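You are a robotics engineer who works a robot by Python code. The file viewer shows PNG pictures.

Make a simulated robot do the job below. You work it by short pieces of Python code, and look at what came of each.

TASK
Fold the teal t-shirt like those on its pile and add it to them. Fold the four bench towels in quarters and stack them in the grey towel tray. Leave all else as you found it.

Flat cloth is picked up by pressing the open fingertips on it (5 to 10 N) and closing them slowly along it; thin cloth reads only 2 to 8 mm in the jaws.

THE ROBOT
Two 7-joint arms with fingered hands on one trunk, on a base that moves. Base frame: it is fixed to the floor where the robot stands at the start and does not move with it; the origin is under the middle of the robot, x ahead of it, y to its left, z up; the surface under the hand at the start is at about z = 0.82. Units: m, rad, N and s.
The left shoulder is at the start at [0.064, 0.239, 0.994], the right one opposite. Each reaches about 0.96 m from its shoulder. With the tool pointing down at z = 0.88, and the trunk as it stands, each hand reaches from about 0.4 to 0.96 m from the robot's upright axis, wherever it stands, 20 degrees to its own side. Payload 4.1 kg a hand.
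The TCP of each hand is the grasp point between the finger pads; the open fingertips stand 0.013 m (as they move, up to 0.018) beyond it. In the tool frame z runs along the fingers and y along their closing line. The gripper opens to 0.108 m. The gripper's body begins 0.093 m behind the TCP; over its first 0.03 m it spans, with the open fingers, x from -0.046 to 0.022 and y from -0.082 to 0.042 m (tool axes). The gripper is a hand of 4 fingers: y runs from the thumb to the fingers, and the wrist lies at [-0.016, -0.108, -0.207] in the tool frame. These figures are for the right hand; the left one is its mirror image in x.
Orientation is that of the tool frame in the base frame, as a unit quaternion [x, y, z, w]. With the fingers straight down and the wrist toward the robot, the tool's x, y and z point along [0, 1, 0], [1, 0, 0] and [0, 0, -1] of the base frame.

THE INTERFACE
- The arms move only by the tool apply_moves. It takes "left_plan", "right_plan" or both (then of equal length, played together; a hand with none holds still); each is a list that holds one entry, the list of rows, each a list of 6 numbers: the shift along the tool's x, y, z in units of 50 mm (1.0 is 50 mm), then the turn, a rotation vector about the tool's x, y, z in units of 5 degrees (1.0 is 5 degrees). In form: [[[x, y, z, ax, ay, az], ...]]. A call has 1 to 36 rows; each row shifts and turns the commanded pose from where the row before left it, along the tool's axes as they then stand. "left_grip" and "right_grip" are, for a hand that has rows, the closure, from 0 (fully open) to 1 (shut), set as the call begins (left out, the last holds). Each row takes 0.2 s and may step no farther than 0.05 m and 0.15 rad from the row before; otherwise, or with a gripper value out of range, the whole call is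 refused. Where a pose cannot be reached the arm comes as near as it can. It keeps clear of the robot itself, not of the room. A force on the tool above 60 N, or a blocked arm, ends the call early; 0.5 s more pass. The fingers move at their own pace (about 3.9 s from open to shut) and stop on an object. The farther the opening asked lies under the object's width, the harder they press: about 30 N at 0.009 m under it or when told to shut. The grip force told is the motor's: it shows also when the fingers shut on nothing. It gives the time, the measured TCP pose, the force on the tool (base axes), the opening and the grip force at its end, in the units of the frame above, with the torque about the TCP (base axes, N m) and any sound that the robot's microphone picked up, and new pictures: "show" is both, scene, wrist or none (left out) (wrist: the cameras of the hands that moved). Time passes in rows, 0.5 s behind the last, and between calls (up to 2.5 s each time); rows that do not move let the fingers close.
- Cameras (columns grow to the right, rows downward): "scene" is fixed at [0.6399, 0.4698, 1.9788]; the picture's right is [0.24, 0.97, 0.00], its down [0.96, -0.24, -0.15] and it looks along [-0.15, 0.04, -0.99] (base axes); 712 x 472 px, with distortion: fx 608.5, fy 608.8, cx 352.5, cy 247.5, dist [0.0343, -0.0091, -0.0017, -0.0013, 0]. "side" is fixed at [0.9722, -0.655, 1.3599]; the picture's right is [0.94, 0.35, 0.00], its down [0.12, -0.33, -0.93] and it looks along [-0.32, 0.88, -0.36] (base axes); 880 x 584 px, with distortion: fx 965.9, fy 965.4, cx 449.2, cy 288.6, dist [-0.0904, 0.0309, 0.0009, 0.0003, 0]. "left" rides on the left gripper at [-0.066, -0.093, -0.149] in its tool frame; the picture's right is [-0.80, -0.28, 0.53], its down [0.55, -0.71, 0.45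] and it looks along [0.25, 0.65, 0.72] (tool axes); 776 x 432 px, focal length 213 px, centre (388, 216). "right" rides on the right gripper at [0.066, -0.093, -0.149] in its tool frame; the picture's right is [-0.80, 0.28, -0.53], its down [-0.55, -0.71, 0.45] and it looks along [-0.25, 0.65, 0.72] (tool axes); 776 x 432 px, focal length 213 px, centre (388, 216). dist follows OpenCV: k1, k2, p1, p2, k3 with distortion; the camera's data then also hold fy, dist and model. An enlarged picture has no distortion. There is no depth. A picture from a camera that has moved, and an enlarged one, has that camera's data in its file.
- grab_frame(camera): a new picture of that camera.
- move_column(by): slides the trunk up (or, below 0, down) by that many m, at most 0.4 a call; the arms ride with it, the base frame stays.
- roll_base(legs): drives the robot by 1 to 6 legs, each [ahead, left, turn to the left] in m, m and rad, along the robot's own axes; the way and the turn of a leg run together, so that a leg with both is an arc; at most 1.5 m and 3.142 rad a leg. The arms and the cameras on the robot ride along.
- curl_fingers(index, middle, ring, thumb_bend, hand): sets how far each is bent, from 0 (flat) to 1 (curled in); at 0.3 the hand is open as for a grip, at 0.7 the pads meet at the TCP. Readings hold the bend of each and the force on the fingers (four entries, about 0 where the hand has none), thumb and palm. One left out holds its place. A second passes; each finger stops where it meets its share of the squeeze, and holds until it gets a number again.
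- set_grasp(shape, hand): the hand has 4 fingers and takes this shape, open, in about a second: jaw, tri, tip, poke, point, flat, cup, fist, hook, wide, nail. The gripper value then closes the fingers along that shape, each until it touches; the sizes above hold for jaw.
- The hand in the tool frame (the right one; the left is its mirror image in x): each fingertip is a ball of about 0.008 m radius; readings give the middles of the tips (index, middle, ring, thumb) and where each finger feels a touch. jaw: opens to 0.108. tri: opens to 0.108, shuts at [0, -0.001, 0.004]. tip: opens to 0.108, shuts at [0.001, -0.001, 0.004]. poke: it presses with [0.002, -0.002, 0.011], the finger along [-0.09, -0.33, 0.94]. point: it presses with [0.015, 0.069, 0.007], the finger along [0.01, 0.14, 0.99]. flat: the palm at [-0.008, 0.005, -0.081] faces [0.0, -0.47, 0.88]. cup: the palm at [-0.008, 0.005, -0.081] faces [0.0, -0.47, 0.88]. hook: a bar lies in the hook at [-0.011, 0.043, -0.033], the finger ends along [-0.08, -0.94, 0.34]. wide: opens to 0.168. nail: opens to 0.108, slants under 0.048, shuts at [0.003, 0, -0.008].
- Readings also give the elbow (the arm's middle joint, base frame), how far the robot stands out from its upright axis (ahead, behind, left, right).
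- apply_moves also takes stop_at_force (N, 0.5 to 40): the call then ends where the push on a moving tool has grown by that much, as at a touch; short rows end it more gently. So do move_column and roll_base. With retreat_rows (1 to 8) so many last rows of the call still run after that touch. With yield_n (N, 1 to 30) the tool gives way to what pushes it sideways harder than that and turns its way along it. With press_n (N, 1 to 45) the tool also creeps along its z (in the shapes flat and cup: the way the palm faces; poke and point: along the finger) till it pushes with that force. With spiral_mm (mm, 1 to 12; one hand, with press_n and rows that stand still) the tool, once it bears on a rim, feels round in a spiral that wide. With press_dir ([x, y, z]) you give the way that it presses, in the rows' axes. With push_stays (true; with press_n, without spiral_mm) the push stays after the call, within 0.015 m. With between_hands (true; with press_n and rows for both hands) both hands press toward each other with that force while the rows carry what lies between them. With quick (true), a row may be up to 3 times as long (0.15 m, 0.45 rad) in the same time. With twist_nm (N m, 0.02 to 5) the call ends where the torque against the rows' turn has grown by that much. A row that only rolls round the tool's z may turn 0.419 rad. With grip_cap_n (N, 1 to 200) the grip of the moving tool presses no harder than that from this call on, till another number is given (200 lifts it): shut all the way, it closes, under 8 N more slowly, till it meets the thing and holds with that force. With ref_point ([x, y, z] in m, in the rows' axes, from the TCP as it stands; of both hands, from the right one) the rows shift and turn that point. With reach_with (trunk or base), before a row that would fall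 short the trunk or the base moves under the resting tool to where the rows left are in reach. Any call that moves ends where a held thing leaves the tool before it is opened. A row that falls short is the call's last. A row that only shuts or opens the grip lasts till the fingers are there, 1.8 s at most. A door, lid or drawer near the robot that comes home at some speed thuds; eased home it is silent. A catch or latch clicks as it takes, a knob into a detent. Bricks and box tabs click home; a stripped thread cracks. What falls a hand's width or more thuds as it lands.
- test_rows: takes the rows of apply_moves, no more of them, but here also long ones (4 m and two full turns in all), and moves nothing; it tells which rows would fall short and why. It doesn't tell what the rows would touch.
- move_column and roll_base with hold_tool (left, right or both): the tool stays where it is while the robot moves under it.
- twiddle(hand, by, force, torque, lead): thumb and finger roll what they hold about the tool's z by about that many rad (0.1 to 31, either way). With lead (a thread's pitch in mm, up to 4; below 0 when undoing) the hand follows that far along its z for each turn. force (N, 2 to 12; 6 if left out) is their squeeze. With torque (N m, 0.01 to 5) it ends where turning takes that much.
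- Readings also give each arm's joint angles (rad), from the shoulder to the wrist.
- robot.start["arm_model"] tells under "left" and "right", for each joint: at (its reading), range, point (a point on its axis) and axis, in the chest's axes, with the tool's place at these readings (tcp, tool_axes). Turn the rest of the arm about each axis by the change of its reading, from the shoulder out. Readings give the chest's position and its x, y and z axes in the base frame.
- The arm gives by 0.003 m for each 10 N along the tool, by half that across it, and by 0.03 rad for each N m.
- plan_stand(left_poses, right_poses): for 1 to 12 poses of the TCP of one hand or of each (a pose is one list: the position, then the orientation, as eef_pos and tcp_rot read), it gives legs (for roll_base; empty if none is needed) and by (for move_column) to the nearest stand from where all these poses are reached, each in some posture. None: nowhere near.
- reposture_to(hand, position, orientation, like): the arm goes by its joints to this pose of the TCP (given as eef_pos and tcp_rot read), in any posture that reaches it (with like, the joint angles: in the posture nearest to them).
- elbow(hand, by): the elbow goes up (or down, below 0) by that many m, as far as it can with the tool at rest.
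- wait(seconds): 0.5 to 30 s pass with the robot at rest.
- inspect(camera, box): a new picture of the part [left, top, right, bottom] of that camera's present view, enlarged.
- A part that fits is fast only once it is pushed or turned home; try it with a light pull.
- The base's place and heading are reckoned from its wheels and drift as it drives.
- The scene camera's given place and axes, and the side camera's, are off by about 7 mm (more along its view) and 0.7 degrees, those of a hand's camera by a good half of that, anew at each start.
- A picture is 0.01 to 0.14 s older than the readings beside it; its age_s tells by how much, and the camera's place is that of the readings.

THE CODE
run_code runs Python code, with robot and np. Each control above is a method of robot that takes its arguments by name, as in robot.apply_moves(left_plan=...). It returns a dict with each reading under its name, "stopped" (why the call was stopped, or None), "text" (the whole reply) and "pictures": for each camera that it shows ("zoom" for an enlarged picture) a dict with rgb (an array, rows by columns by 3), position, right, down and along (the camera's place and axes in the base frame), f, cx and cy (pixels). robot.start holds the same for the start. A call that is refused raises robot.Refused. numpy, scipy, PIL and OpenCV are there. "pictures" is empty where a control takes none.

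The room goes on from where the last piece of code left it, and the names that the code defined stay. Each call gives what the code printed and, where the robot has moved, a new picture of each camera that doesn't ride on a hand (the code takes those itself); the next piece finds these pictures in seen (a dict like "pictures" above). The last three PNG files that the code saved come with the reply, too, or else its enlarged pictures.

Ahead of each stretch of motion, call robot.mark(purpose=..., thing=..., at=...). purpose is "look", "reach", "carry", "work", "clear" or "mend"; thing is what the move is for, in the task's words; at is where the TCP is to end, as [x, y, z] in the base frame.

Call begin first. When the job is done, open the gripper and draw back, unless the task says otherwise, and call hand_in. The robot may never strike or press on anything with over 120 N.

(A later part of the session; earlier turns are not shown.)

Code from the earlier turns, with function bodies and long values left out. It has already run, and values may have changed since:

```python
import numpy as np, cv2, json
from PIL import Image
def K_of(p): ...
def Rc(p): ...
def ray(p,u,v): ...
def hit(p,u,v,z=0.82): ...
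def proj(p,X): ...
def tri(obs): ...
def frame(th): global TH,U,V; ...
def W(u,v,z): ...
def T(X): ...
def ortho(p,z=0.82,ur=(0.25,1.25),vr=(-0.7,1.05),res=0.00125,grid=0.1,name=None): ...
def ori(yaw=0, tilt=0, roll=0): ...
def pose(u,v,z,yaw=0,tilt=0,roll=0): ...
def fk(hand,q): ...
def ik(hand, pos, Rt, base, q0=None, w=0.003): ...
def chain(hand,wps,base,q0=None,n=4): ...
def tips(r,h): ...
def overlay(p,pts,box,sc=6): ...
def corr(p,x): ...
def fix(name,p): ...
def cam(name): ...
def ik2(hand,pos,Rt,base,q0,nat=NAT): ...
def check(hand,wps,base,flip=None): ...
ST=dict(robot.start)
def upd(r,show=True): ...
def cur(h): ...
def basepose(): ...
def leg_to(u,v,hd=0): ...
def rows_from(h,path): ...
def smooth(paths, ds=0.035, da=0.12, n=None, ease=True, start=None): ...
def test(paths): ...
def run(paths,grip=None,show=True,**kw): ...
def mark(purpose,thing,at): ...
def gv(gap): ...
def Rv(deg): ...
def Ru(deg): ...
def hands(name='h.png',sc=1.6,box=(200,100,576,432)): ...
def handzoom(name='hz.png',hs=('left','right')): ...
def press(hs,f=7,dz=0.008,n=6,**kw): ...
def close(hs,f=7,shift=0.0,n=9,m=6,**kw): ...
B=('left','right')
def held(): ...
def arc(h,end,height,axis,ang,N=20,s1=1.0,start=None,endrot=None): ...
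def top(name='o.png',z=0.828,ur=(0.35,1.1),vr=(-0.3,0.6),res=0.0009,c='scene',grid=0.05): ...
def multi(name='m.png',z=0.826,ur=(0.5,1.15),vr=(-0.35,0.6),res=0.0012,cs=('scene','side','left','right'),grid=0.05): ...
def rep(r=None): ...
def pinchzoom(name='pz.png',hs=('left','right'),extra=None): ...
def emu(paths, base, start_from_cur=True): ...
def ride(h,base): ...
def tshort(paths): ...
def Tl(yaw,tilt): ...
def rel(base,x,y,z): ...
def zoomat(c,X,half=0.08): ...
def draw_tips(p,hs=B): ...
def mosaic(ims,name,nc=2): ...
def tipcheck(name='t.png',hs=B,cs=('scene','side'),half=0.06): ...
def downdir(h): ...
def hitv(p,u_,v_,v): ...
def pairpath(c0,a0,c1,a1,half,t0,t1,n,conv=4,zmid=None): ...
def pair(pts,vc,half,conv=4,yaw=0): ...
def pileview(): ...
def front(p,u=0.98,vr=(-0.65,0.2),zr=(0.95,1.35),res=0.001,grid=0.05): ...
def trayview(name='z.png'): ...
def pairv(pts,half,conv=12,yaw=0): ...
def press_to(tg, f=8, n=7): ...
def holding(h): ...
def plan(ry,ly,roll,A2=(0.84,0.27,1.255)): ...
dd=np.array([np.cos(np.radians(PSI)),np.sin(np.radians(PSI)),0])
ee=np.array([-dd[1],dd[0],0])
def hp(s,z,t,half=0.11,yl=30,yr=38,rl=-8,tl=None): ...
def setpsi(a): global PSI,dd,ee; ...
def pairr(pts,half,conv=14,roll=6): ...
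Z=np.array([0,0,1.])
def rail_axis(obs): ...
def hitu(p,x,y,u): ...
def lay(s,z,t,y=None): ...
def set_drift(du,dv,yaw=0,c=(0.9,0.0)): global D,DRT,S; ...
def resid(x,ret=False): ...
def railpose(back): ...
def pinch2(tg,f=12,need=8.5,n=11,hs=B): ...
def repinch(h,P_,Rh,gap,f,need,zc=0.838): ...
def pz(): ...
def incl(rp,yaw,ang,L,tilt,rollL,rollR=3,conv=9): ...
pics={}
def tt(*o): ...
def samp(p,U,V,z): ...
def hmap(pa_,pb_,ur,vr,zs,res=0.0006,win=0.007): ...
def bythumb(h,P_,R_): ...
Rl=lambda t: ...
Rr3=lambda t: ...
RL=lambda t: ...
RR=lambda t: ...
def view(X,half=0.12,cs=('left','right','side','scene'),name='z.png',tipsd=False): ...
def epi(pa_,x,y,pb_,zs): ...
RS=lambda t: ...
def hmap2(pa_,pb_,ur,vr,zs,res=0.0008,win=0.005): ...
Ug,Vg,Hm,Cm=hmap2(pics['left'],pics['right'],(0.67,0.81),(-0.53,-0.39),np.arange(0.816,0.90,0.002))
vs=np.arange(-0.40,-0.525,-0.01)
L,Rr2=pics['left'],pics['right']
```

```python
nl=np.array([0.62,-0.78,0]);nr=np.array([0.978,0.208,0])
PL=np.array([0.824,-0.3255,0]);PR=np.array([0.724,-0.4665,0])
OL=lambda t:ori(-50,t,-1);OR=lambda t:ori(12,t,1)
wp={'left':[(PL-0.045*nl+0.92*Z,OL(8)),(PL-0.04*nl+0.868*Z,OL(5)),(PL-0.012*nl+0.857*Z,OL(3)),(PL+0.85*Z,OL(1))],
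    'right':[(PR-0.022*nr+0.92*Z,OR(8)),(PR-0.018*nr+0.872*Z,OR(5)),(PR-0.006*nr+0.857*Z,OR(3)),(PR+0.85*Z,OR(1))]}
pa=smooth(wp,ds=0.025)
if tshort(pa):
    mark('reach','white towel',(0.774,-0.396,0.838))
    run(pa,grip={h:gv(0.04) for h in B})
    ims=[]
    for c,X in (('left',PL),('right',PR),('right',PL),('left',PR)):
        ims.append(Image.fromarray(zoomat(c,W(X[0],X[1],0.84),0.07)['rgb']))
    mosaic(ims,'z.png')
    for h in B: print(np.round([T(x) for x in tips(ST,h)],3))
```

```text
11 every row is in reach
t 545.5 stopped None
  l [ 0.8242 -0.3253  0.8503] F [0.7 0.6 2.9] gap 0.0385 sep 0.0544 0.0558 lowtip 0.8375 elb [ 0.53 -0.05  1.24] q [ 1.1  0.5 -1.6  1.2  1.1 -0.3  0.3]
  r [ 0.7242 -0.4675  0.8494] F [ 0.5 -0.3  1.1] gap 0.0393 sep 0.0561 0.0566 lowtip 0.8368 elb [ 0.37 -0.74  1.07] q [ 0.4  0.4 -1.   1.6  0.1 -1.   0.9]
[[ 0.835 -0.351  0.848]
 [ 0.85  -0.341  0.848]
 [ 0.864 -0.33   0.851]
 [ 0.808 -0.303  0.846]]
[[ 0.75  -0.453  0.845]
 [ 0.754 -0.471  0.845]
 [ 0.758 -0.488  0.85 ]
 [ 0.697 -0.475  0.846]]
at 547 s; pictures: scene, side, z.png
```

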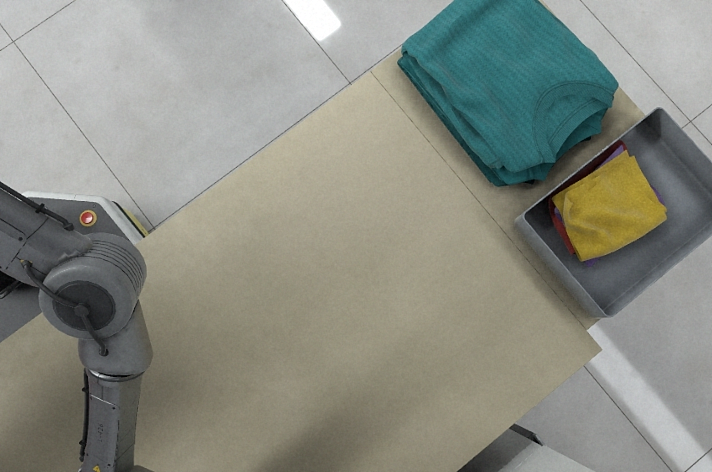

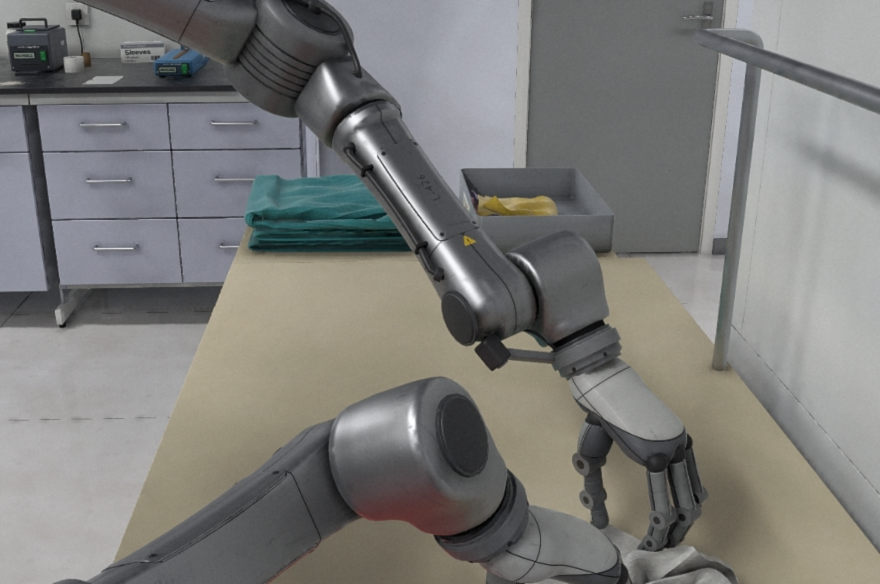

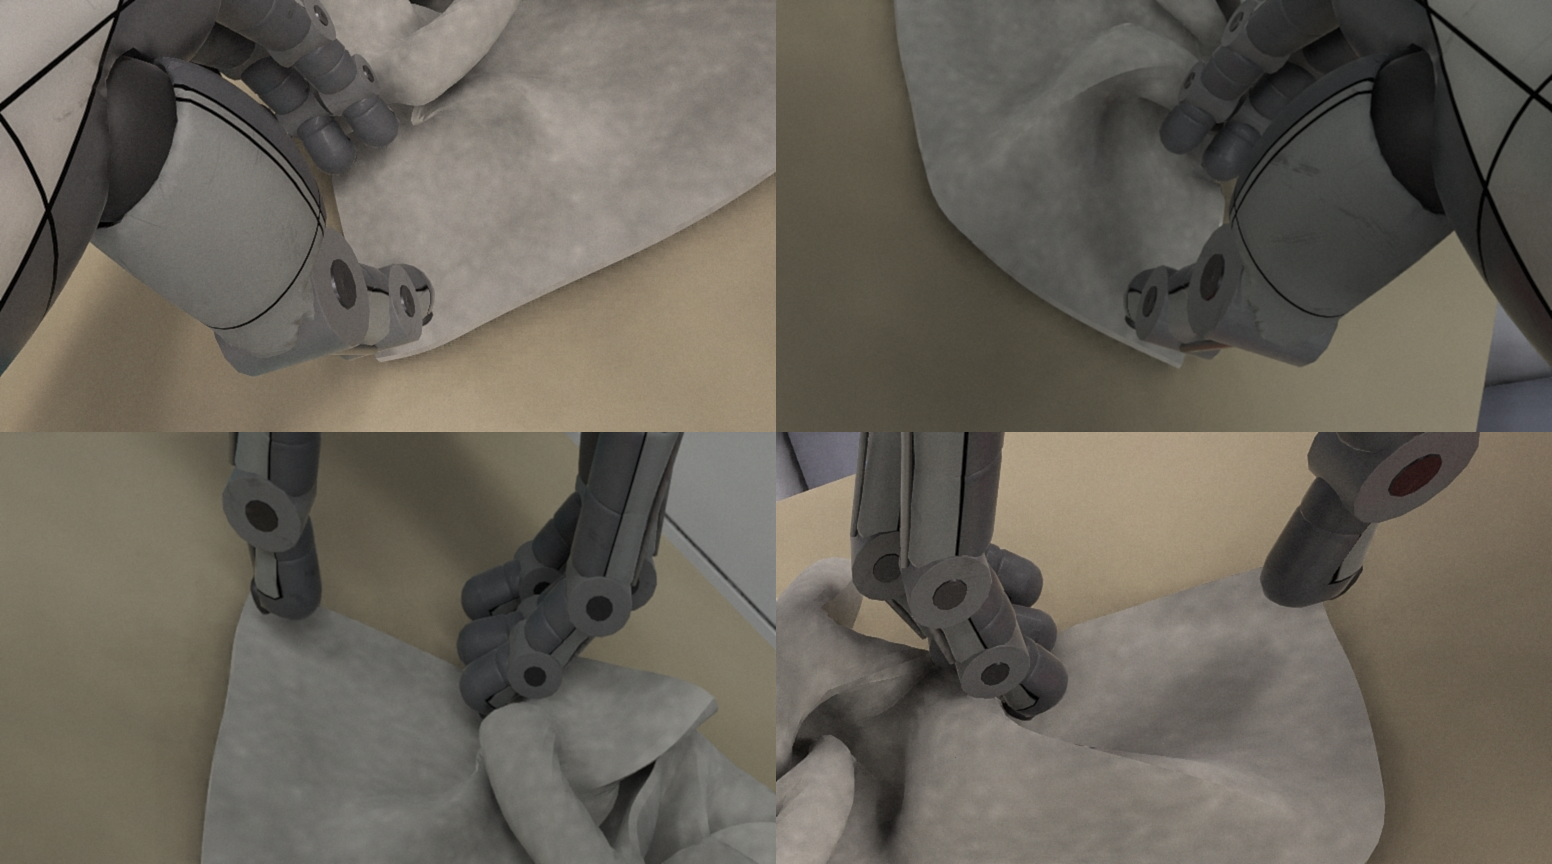

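```python
tl_=np.array([-0.78,-0.62,0]);tr_=np.array([-0.208,0.978,0])
tg={'left':[(PL-0.004*nl+0.001*tl_+0.838*Z,OL(1))],'right':[(PR-0.003*nr+0.002*tr_+0.838*Z,OR(1))]}
mark('work','white towel',(0.772,-0.394,0.837))
r=pinch2(tg,f=9,need=5.5,n=9)
ims=[]
for c,X in (('left',PL),('right',PR),('right',PL),('left',PR)):
    ims.append(Image.fromarray(zoomat(c,W(X[0],X[1],0.84),0.06)['rgb']))
mosaic(ims,'z.png')
```

```text
3 every row is in reach
t 550.6 stopped None
  l [ 0.8211 -0.323   0.8363] F [1.5 0.6 8.4] gap 0.0413 sep 0.0546 0.0553 lowtip 0.8245 elb [ 0.53 -0.05  1.23] q [ 1.   0.5 -1.6  1.2  1.2 -0.3  0.2]
  r [ 0.7207 -0.4651  0.8351] F [ 0.9 -1.4  7.8] gap 0.0416 sep 0.0567 0.0553 lowtip 0.8234 elb [ 0.37 -0.74  1.07] q [ 0.4  0.4 -1.   1.5  0.  -1.   1. ]
t 554.7 stopped None
  l [ 0.8203 -0.3226  0.8364] F [0.7 1.6 9.8] gap 0.0 sep 0.0143 0.0167 lowtip 0.8242 elb [ 0.53 -0.06  1.23] q [ 1.1  0.5 -1.7  1.2  1.2 -0.3  0.2]
  r [ 0.7209 -0.4653  0.8362] F [ 0.9 -2.2  8.4] gap 0.0 sep 0.0148 0.0190 lowtip 0.8228 elb [ 0.37 -0.74  1.07] q [ 0.4  0.4 -1.   1.5  0.  -1.   1. ]
at 555 s; pictures: scene, side, z.png
```

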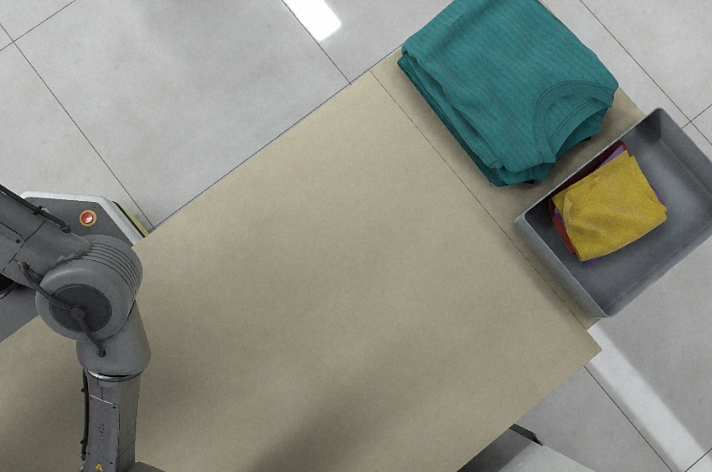

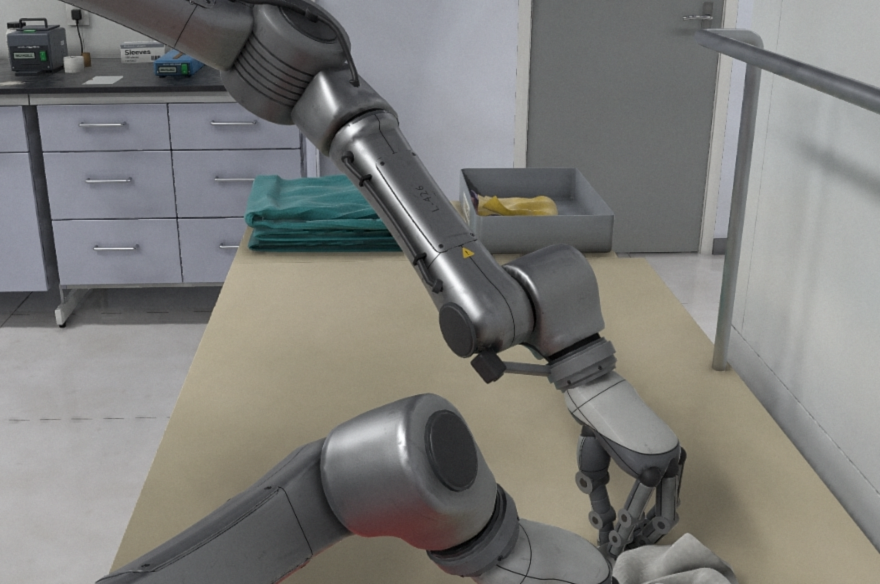

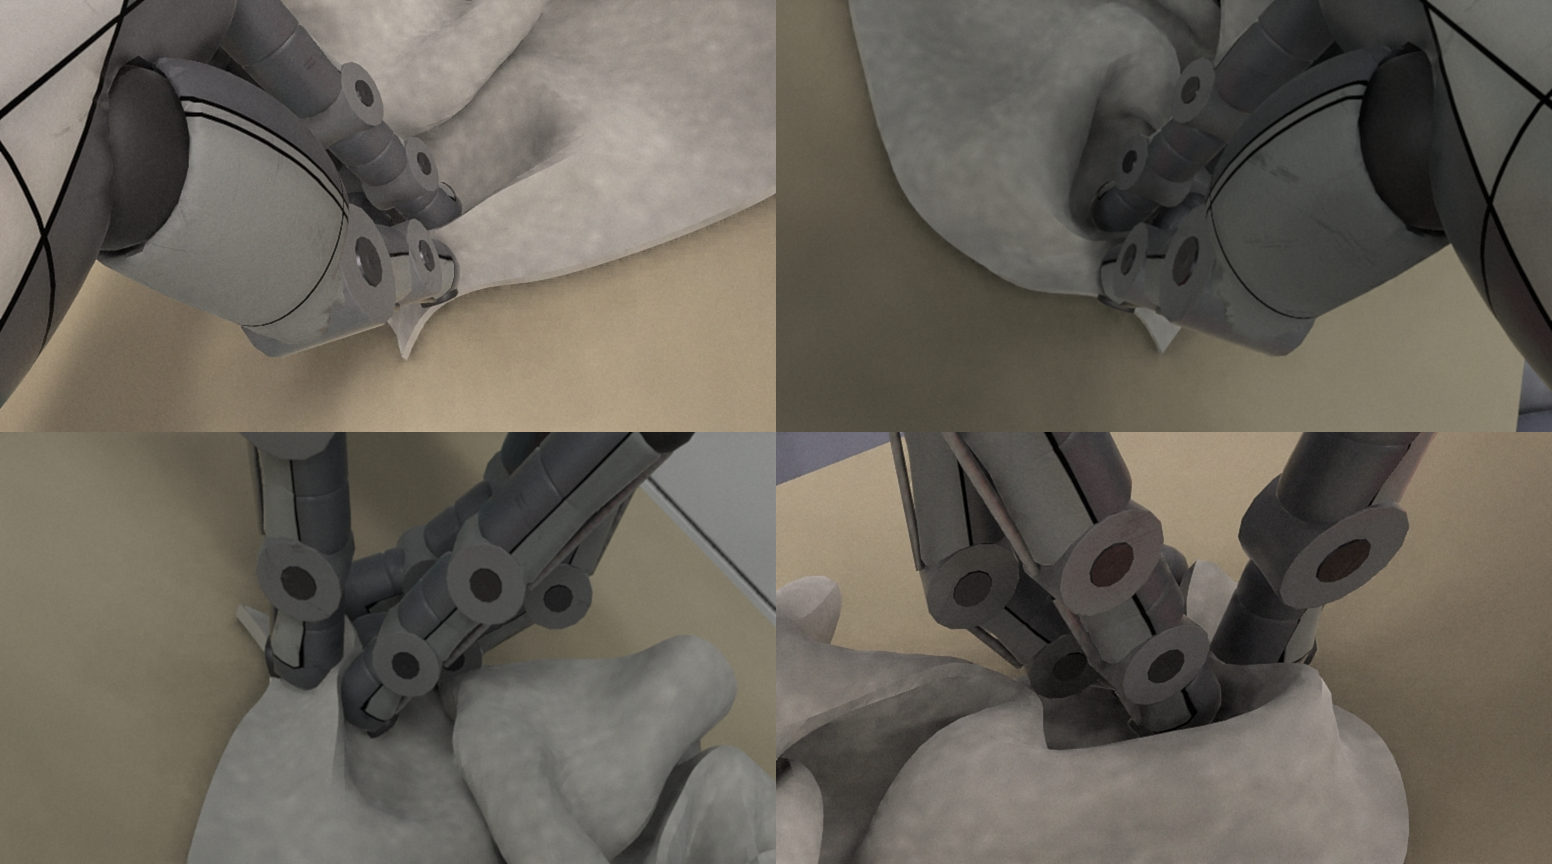

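```python
setpsi(42);P0=np.array([0.76,0.26,0]);HW=0.111
def hq(s,z,t,half=None,yl=34,yr=40,rl=0):
    half=half or HW;c=P0+s*dd+[0,0,z];return (c+half*ee,ori(yl,t,rl)),(c-half*ee,ori(yr,t))
BASE2=(0.11,0.275,0)
seq=[hq(-0.105,1.18,14),hq(-0.085,1.13,10),hq(0.02,1.05,0),hq(0.11,0.985,-5),hq(0.05,0.95,8),hq(-0.03,0.90,20),hq(-0.065,0.85,25),hq(-0.13,0.86,5)]
g=emu({'left':[s_[0] for s_ in seq],'right':[s_[1] for s_ in seq]},BASE2)
print(g['left'][0][0],g['right'][0][0])
pl,_=cur('left');pr,_=cur('right')
mid={'left':[(pl+[-0.005,0.008,0.05],ori(-46,3,-1)),(np.array([0.755,-0.335,1.02]),ori(-12,8,0))],
     'right':[(pr+[0.002,-0.012,0.05],ori(10,3,1)),(np.array([0.735,-0.54,1.02]),ori(14,8,0))]}
full={h:mid[h]+g[h] for h in B}
pa=smooth(full,ds=0.05,da=0.15)
print(len(pa['left']));tshort(pa)
print(np.round([np.linalg.norm(a[0]-b[0]) for a,b in zip(pa['left'],pa['right'])],3))
```

```text
[ 0.6078 -0.3923  1.18  ] [ 0.7566 -0.557   1.18  ]
27
27 every row is in reach
[0.182 0.19  0.196 0.202 0.206 0.206 0.201 0.197 0.199 0.206 0.215 0.222
 0.222 0.222 0.222 0.222 0.222 0.222 0.222 0.222 0.222 0.222 0.222 0.222
 0.222 0.222 0.222]
at 555 s; pictures: scene, side
```

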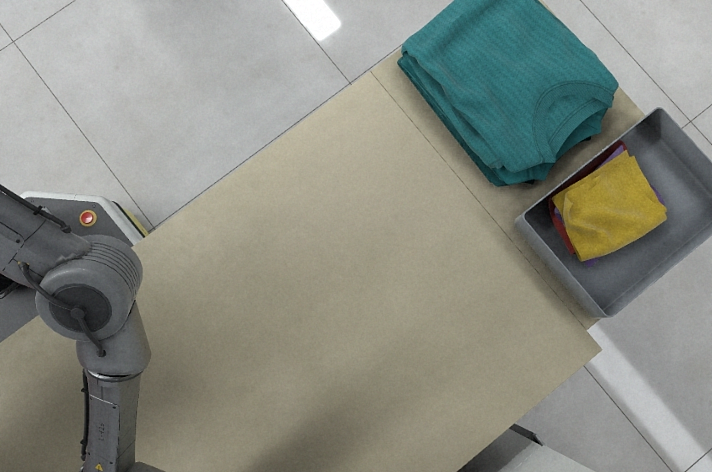

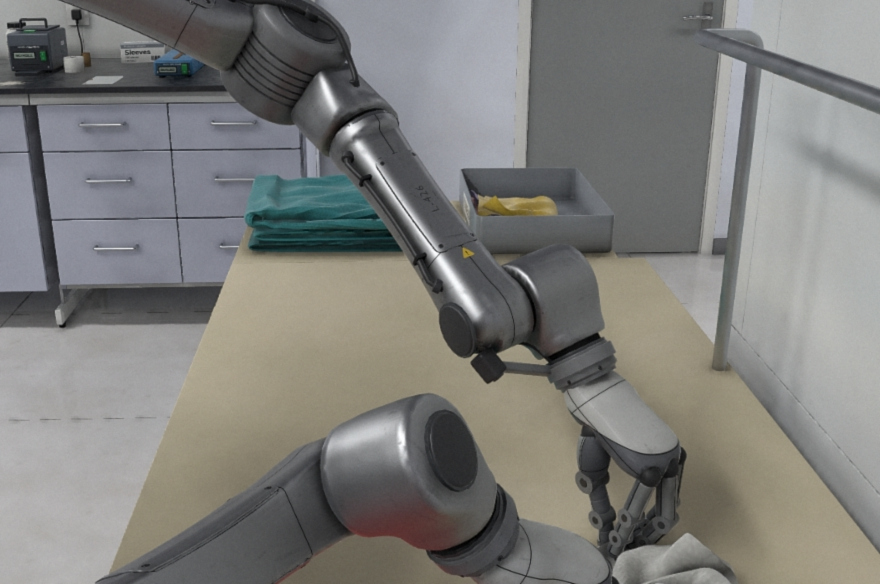

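```python
g0=emu({'left':[hq(-0.105,1.18,14,0.108)[0]],'right':[hq(-0.105,1.18,14,0.108)[1]]},BASE2)
full={h:mid[h]+g0[h] for h in B}
pa=smooth(full,ds=0.035,da=0.11)
if tshort(pa):
    mark('carry','white towel',(0.68,-0.475,1.18))
    run(pa)
    hands()
    view((0.68,-0.475,1.05),0.17,cs=('left','right'))
```

```text
17 every row is in reach
t 559.6 stopped None
  l [ 0.6083 -0.396   1.1763] F [-0.  -1.7  1.4] gap 0.0 sep 0.0132 0.0128 lowtip 1.1629 elb [ 0.58 -0.17  1.47] q [ 1.7  0.4 -1.7  2.3  1.2 -2.   2.8]
  r [ 0.7562 -0.5563  1.1748] F [0.7 0.3 1.3] gap 0.0 sep 0.0165 0.0191 lowtip 1.1596 elb [ 0.42 -0.91  1.25] q [ 0.7  1.  -0.7  2.1  0.9 -1.   0.5]
at 562 s; pictures: scene, side, h.png, z.png
```

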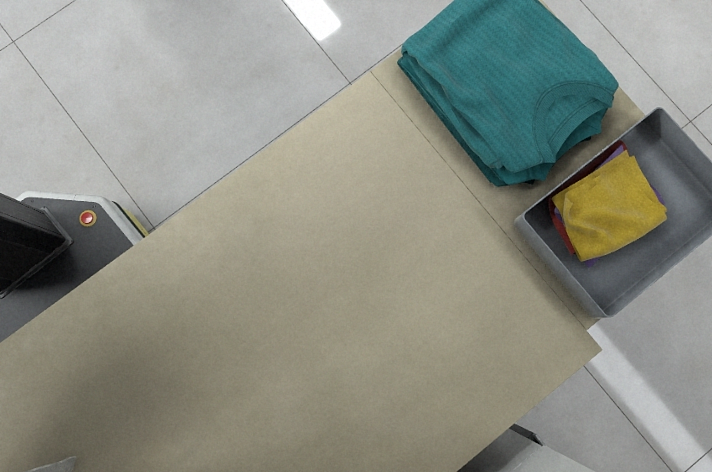

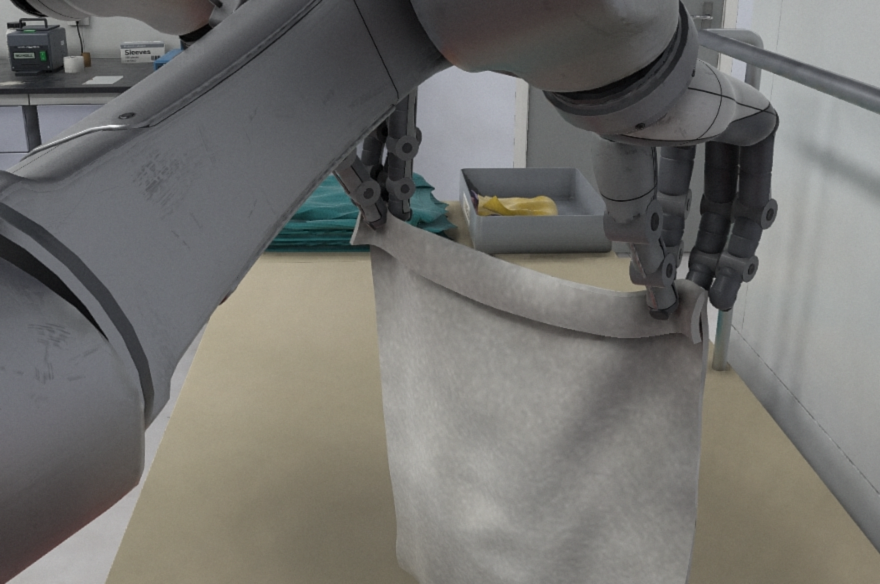

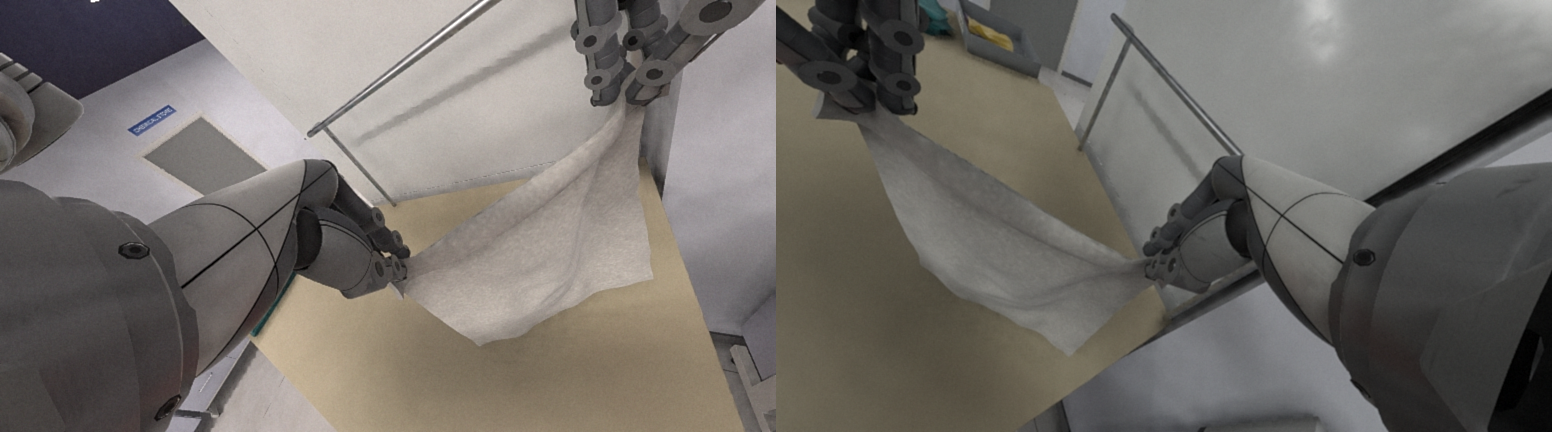

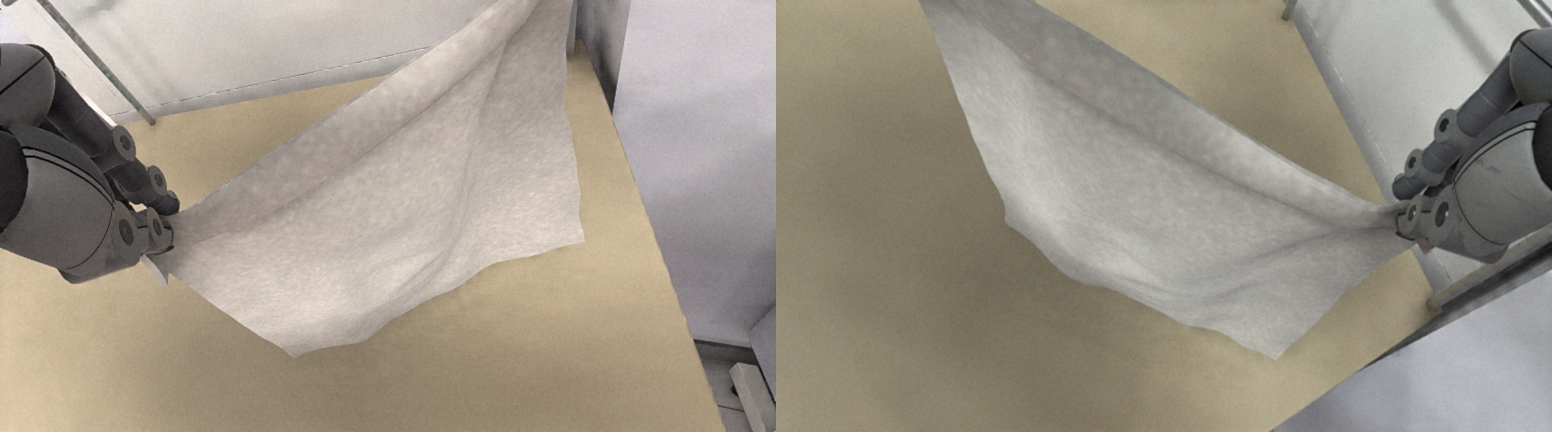

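```python
L,Rr2=pics['left'],pics['right']
a=tt((L,292,357),(Rr2,229,220));b=tt((L,584,241),(Rr2,501,358));print(np.linalg.norm(a-b))
print(basepose(),[ST[h+'_joint angles'] for h in B])
print([ (j['range']) for j in (robot.start['arm_model']['left']['joints'] if 'joints' in robot.start['arm_model']['left'] else [])])
mark('carry','white towel',(0.68,0.19,1.18))
upd(robot.roll_base(legs=[leg_to(*BASE2)]))
print(basepose())
ps=multi(z=0.821,ur=(0.45,1.15),vr=(-0.05,0.65),res=0.0011)
```

```text
[ 0.618 -0.352  0.86 ] [0.0015 0.0015]
[ 0.779 -0.578  0.847] [0.0104 0.0104]
0.277144676879356
(np.float64(0.11007100702991494), np.float64(-0.39032210213030527), np.float64(0.09341051354690509), 1.3907) [[1.728, 0.407, -1.676, 2.304, 1.176, -2.016, 2.827], [0.717, 0.967, -0.668, 2.131, 0.916, -1.018, 0.452]]
[]
t 566.1 stopped None
  l [0.6072 0.2577 1.1764] F [-0.6 -0.7  3.1] gap 0.0 sep 0.0116 0.0112 lowtip 1.1640 elb [0.58 0.49 1.47] q [ 1.7  0.4 -1.7  2.3  1.2 -2.   2.8]
  r [0.7532 0.0963 1.175 ] F [ 1.3 -0.9  2.4] gap 0.0 sep 0.0165 0.0191 lowtip 1.1598 elb [ 0.41 -0.25  1.25] q [ 0.7  1.  -0.7  2.1  0.9 -1.   0.5]
(np.float64(0.10544910068638114), np.float64(0.2656163156969719), np.float64(-0.4222515020708363), 1.3907)
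at 567 s; pictures: scene, side, m.png
```

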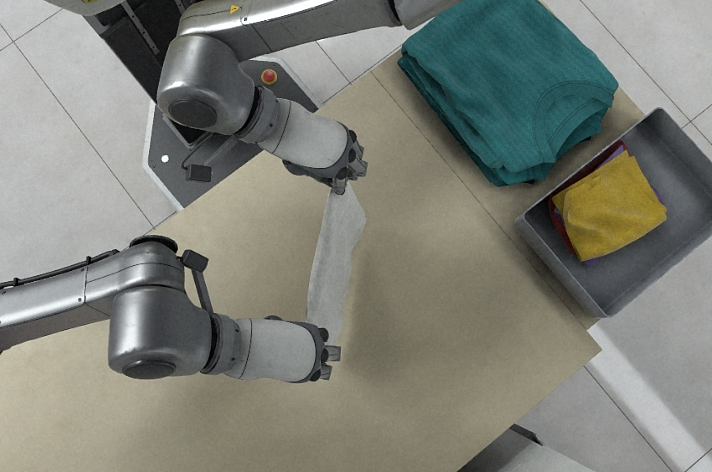

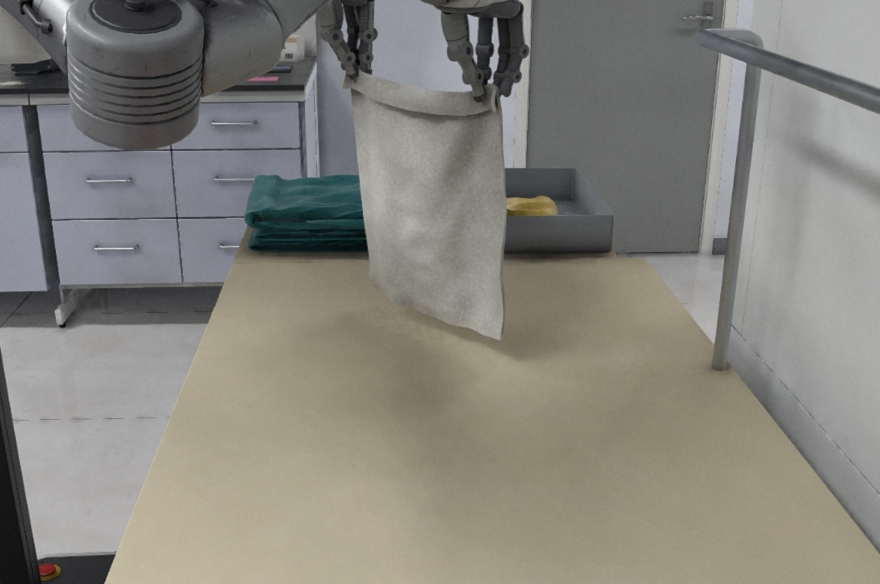

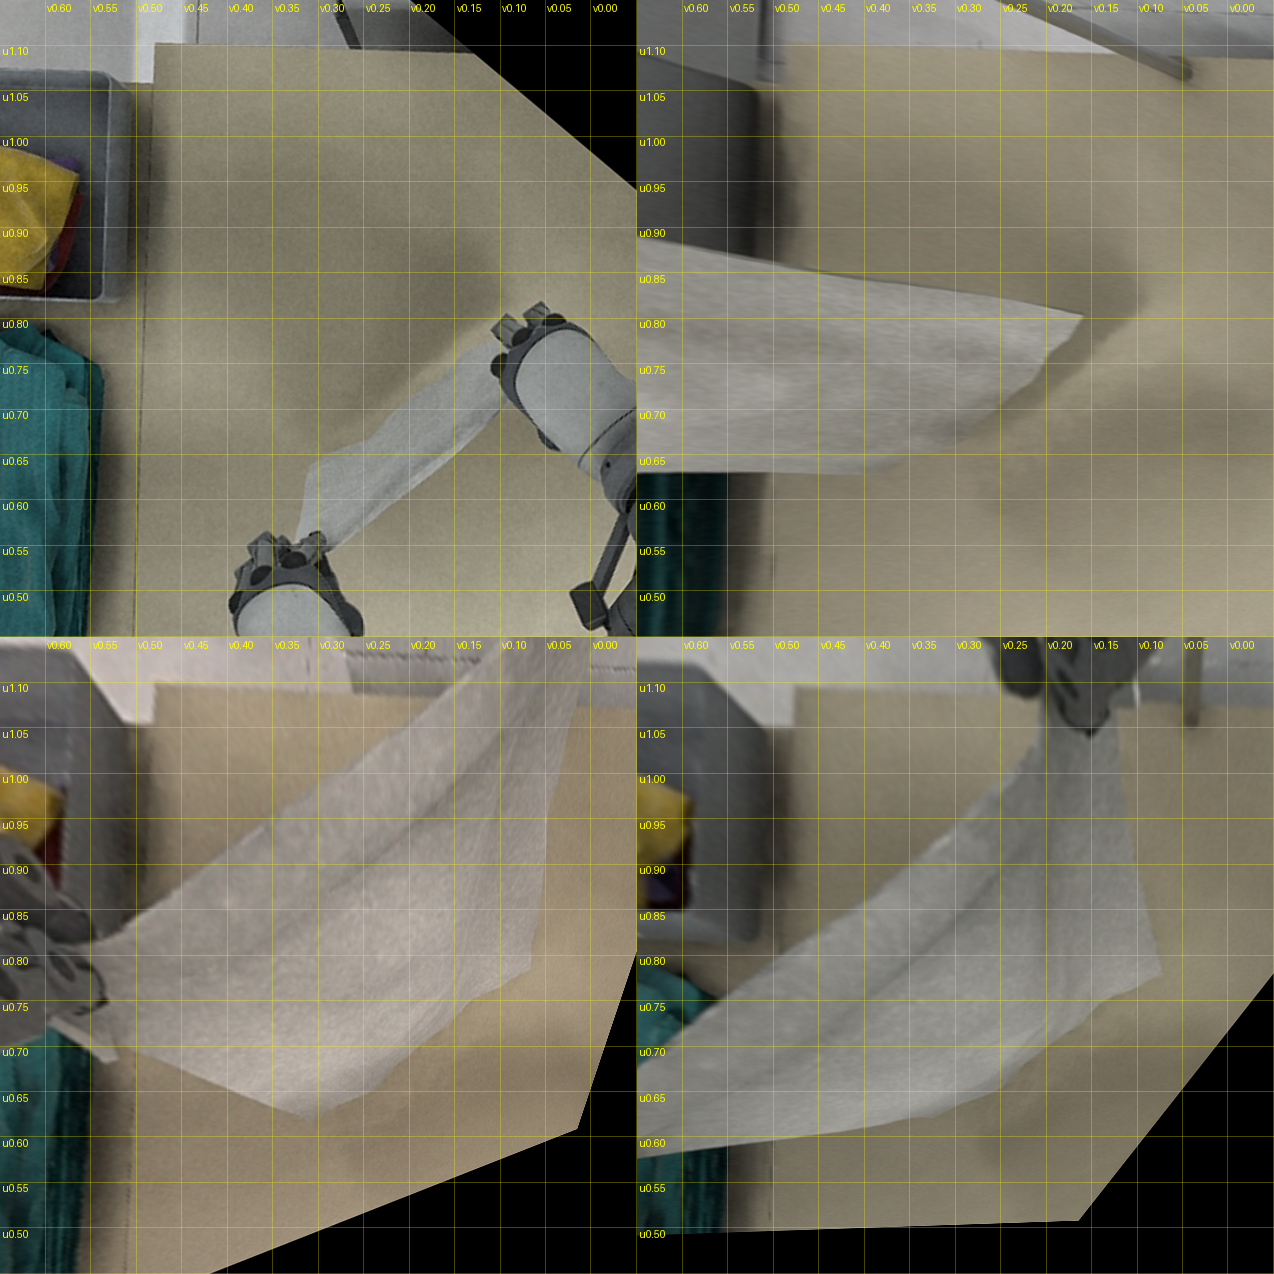

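```python
set_drift(0.034,-0.043,-2.3,(0.9,0.7))
HW=0.108
P0=np.array([0.758,0.247,0])
seq=[hq(-0.07,1.115,11),hq(0.022,1.04,3),hq(0.105,0.968,-2)]
pa=smooth({'left':[s_[0] for s_ in seq],'right':[s_[1] for s_ in seq]},ds=0.03)
if tshort(pa):
    mark('work','white towel',tuple(P0+0.105*dd+0.968*Z))
    run(pa)
    ps=multi(z=0.825,ur=(0.52,1.0),vr=(0.0,0.5),res=0.0008)
    tipcheck(cs=('side',),half=0.04)
```

```text
12 every row is in reach
t 572.2 stopped None
  l [0.7643 0.3981 0.9689] F [-0.9 -1.5  2.8] gap 0.0 sep 0.0116 0.0112 lowtip 0.9552 elb [0.57 0.62 1.37] q [ 1.4  0.7 -2.   1.8  0.8 -1.3  2.4]
  r [0.9095 0.2378 0.968 ] F [-0.6 -0.7 -0.5] gap 0.0 sep 0.0165 0.0191 lowtip 0.9548 elb [ 0.54 -0.    1.23] q [ 1.   0.3 -1.   1.   1.  -0.9  0.1]
at 572 s; pictures: scene, side, m.png, t.png
```

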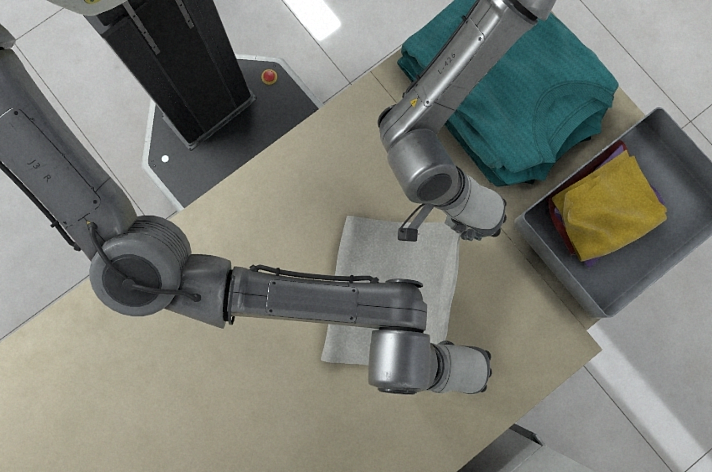

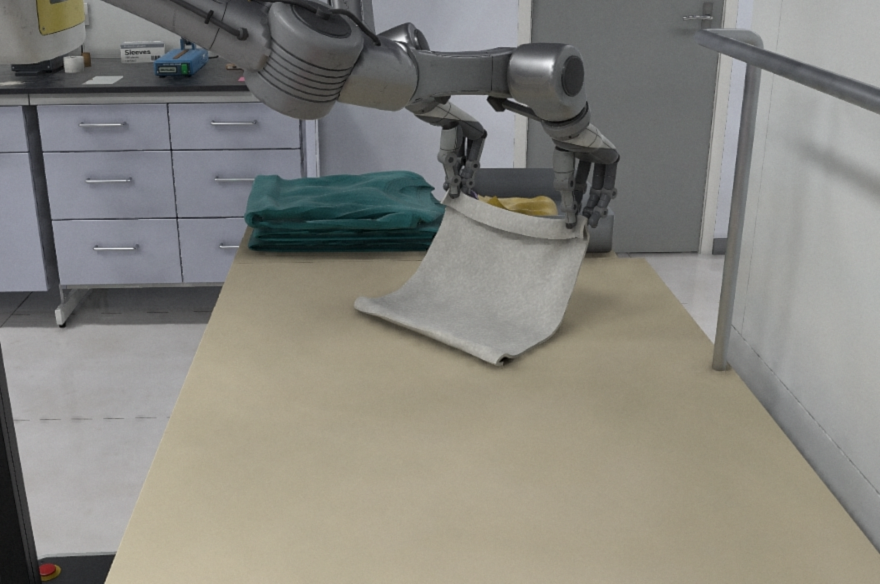

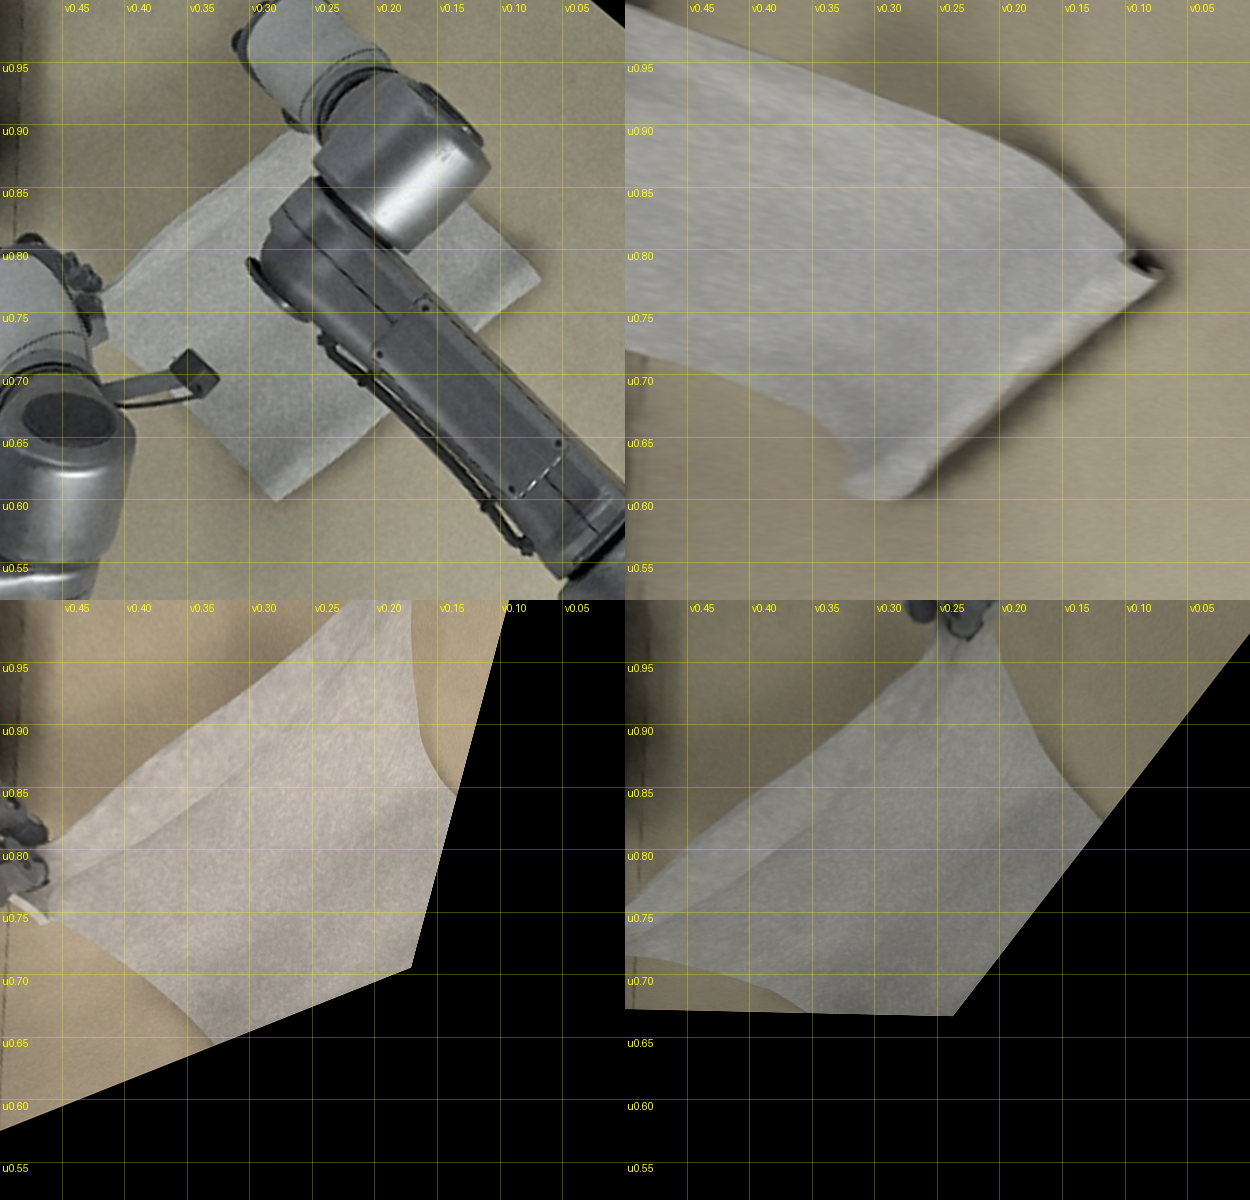

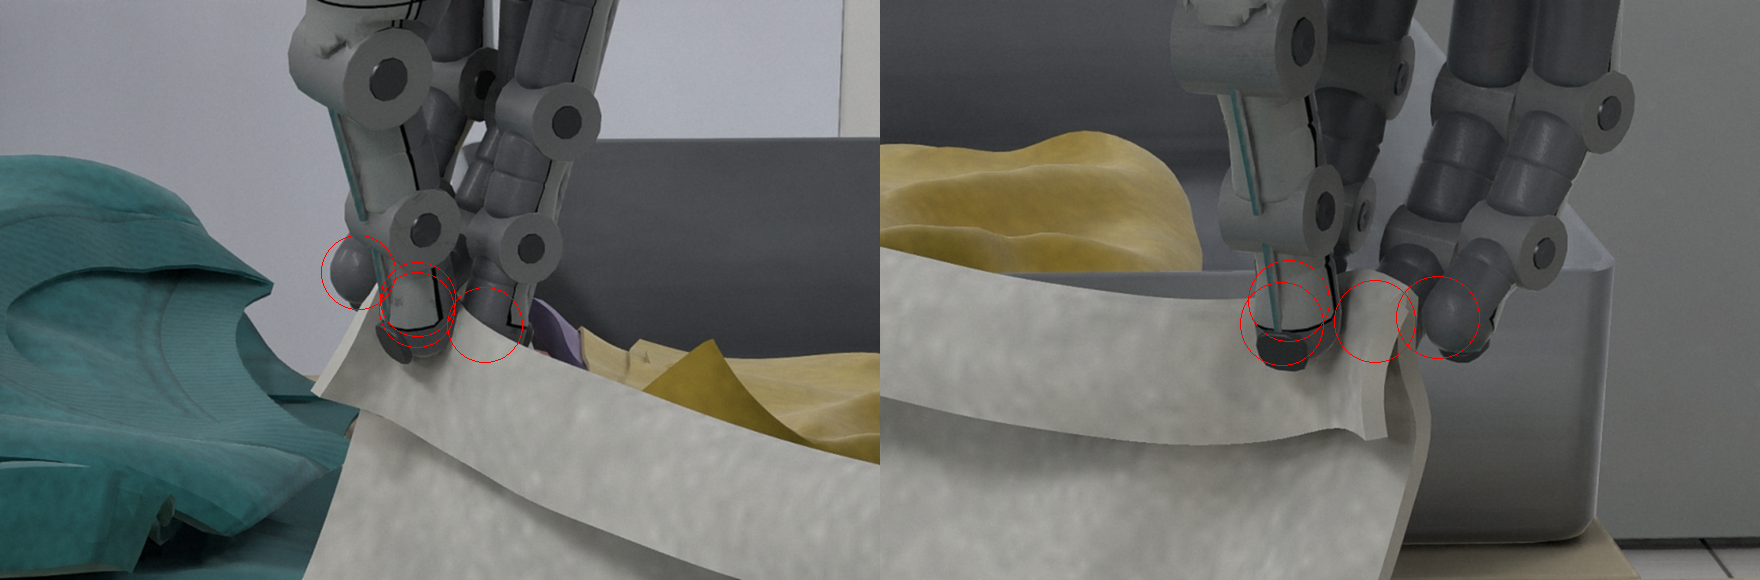

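```python
ims=[Image.fromarray(zoomat('side',W(0.78,0.08,0.83),0.04)['rgb']),Image.fromarray(zoomat('side',W(0.61,0.28,0.83),0.04)['rgb'])]
mosaic(ims,'z.png')
```

```text
at 572 s; pictures: z.png
```

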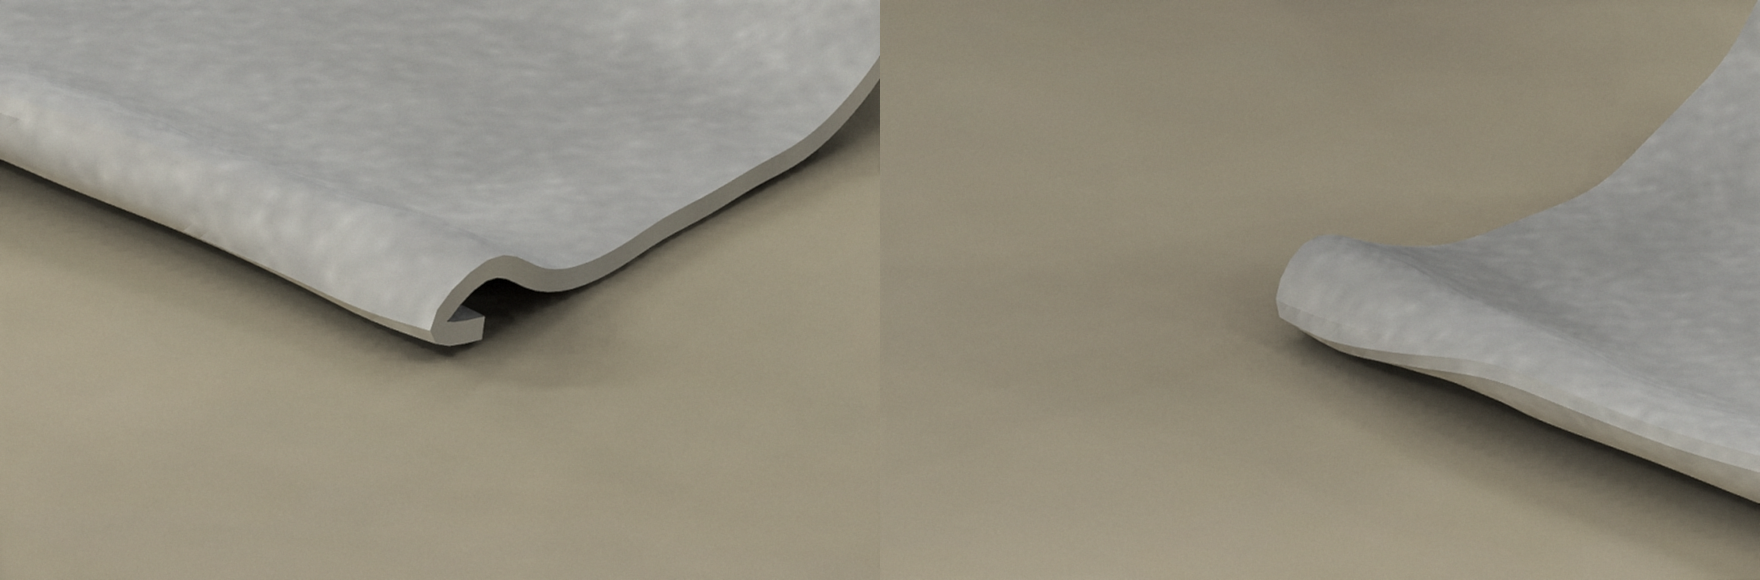

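```python
seq=[hq(0.19,0.962,8)]
pa=smooth({'left':[s_[0] for s_ in seq],'right':[s_[1] for s_ in seq]},n=6)
if tshort(pa):
    mark('work','white towel',tuple(P0+0.19*dd+0.962*Z))
    run(pa)
    ps=multi(z=0.825,ur=(0.55,1.03),vr=(0.02,0.52),res=0.0008,cs=('scene','side'))
    ims=[Image.fromarray(zoomat('side',W(0.81,0.11,0.83),0.06)['rgb']),Image.fromarray(zoomat('side',W(0.64,0.31,0.83),0.06)['rgb'])]
    mosaic(ims,'z.png')
```

```text
6 right hand would fall short: row 5, 6 (row 5: the arm is stretched; short by 0.015 m and 0.035 rad; the last pose is in reach with the trunk moved by -0.05 m; with reach_with the robot looks for a place from which the rows are in reach)
at 572 s; pictures: scene, side
```

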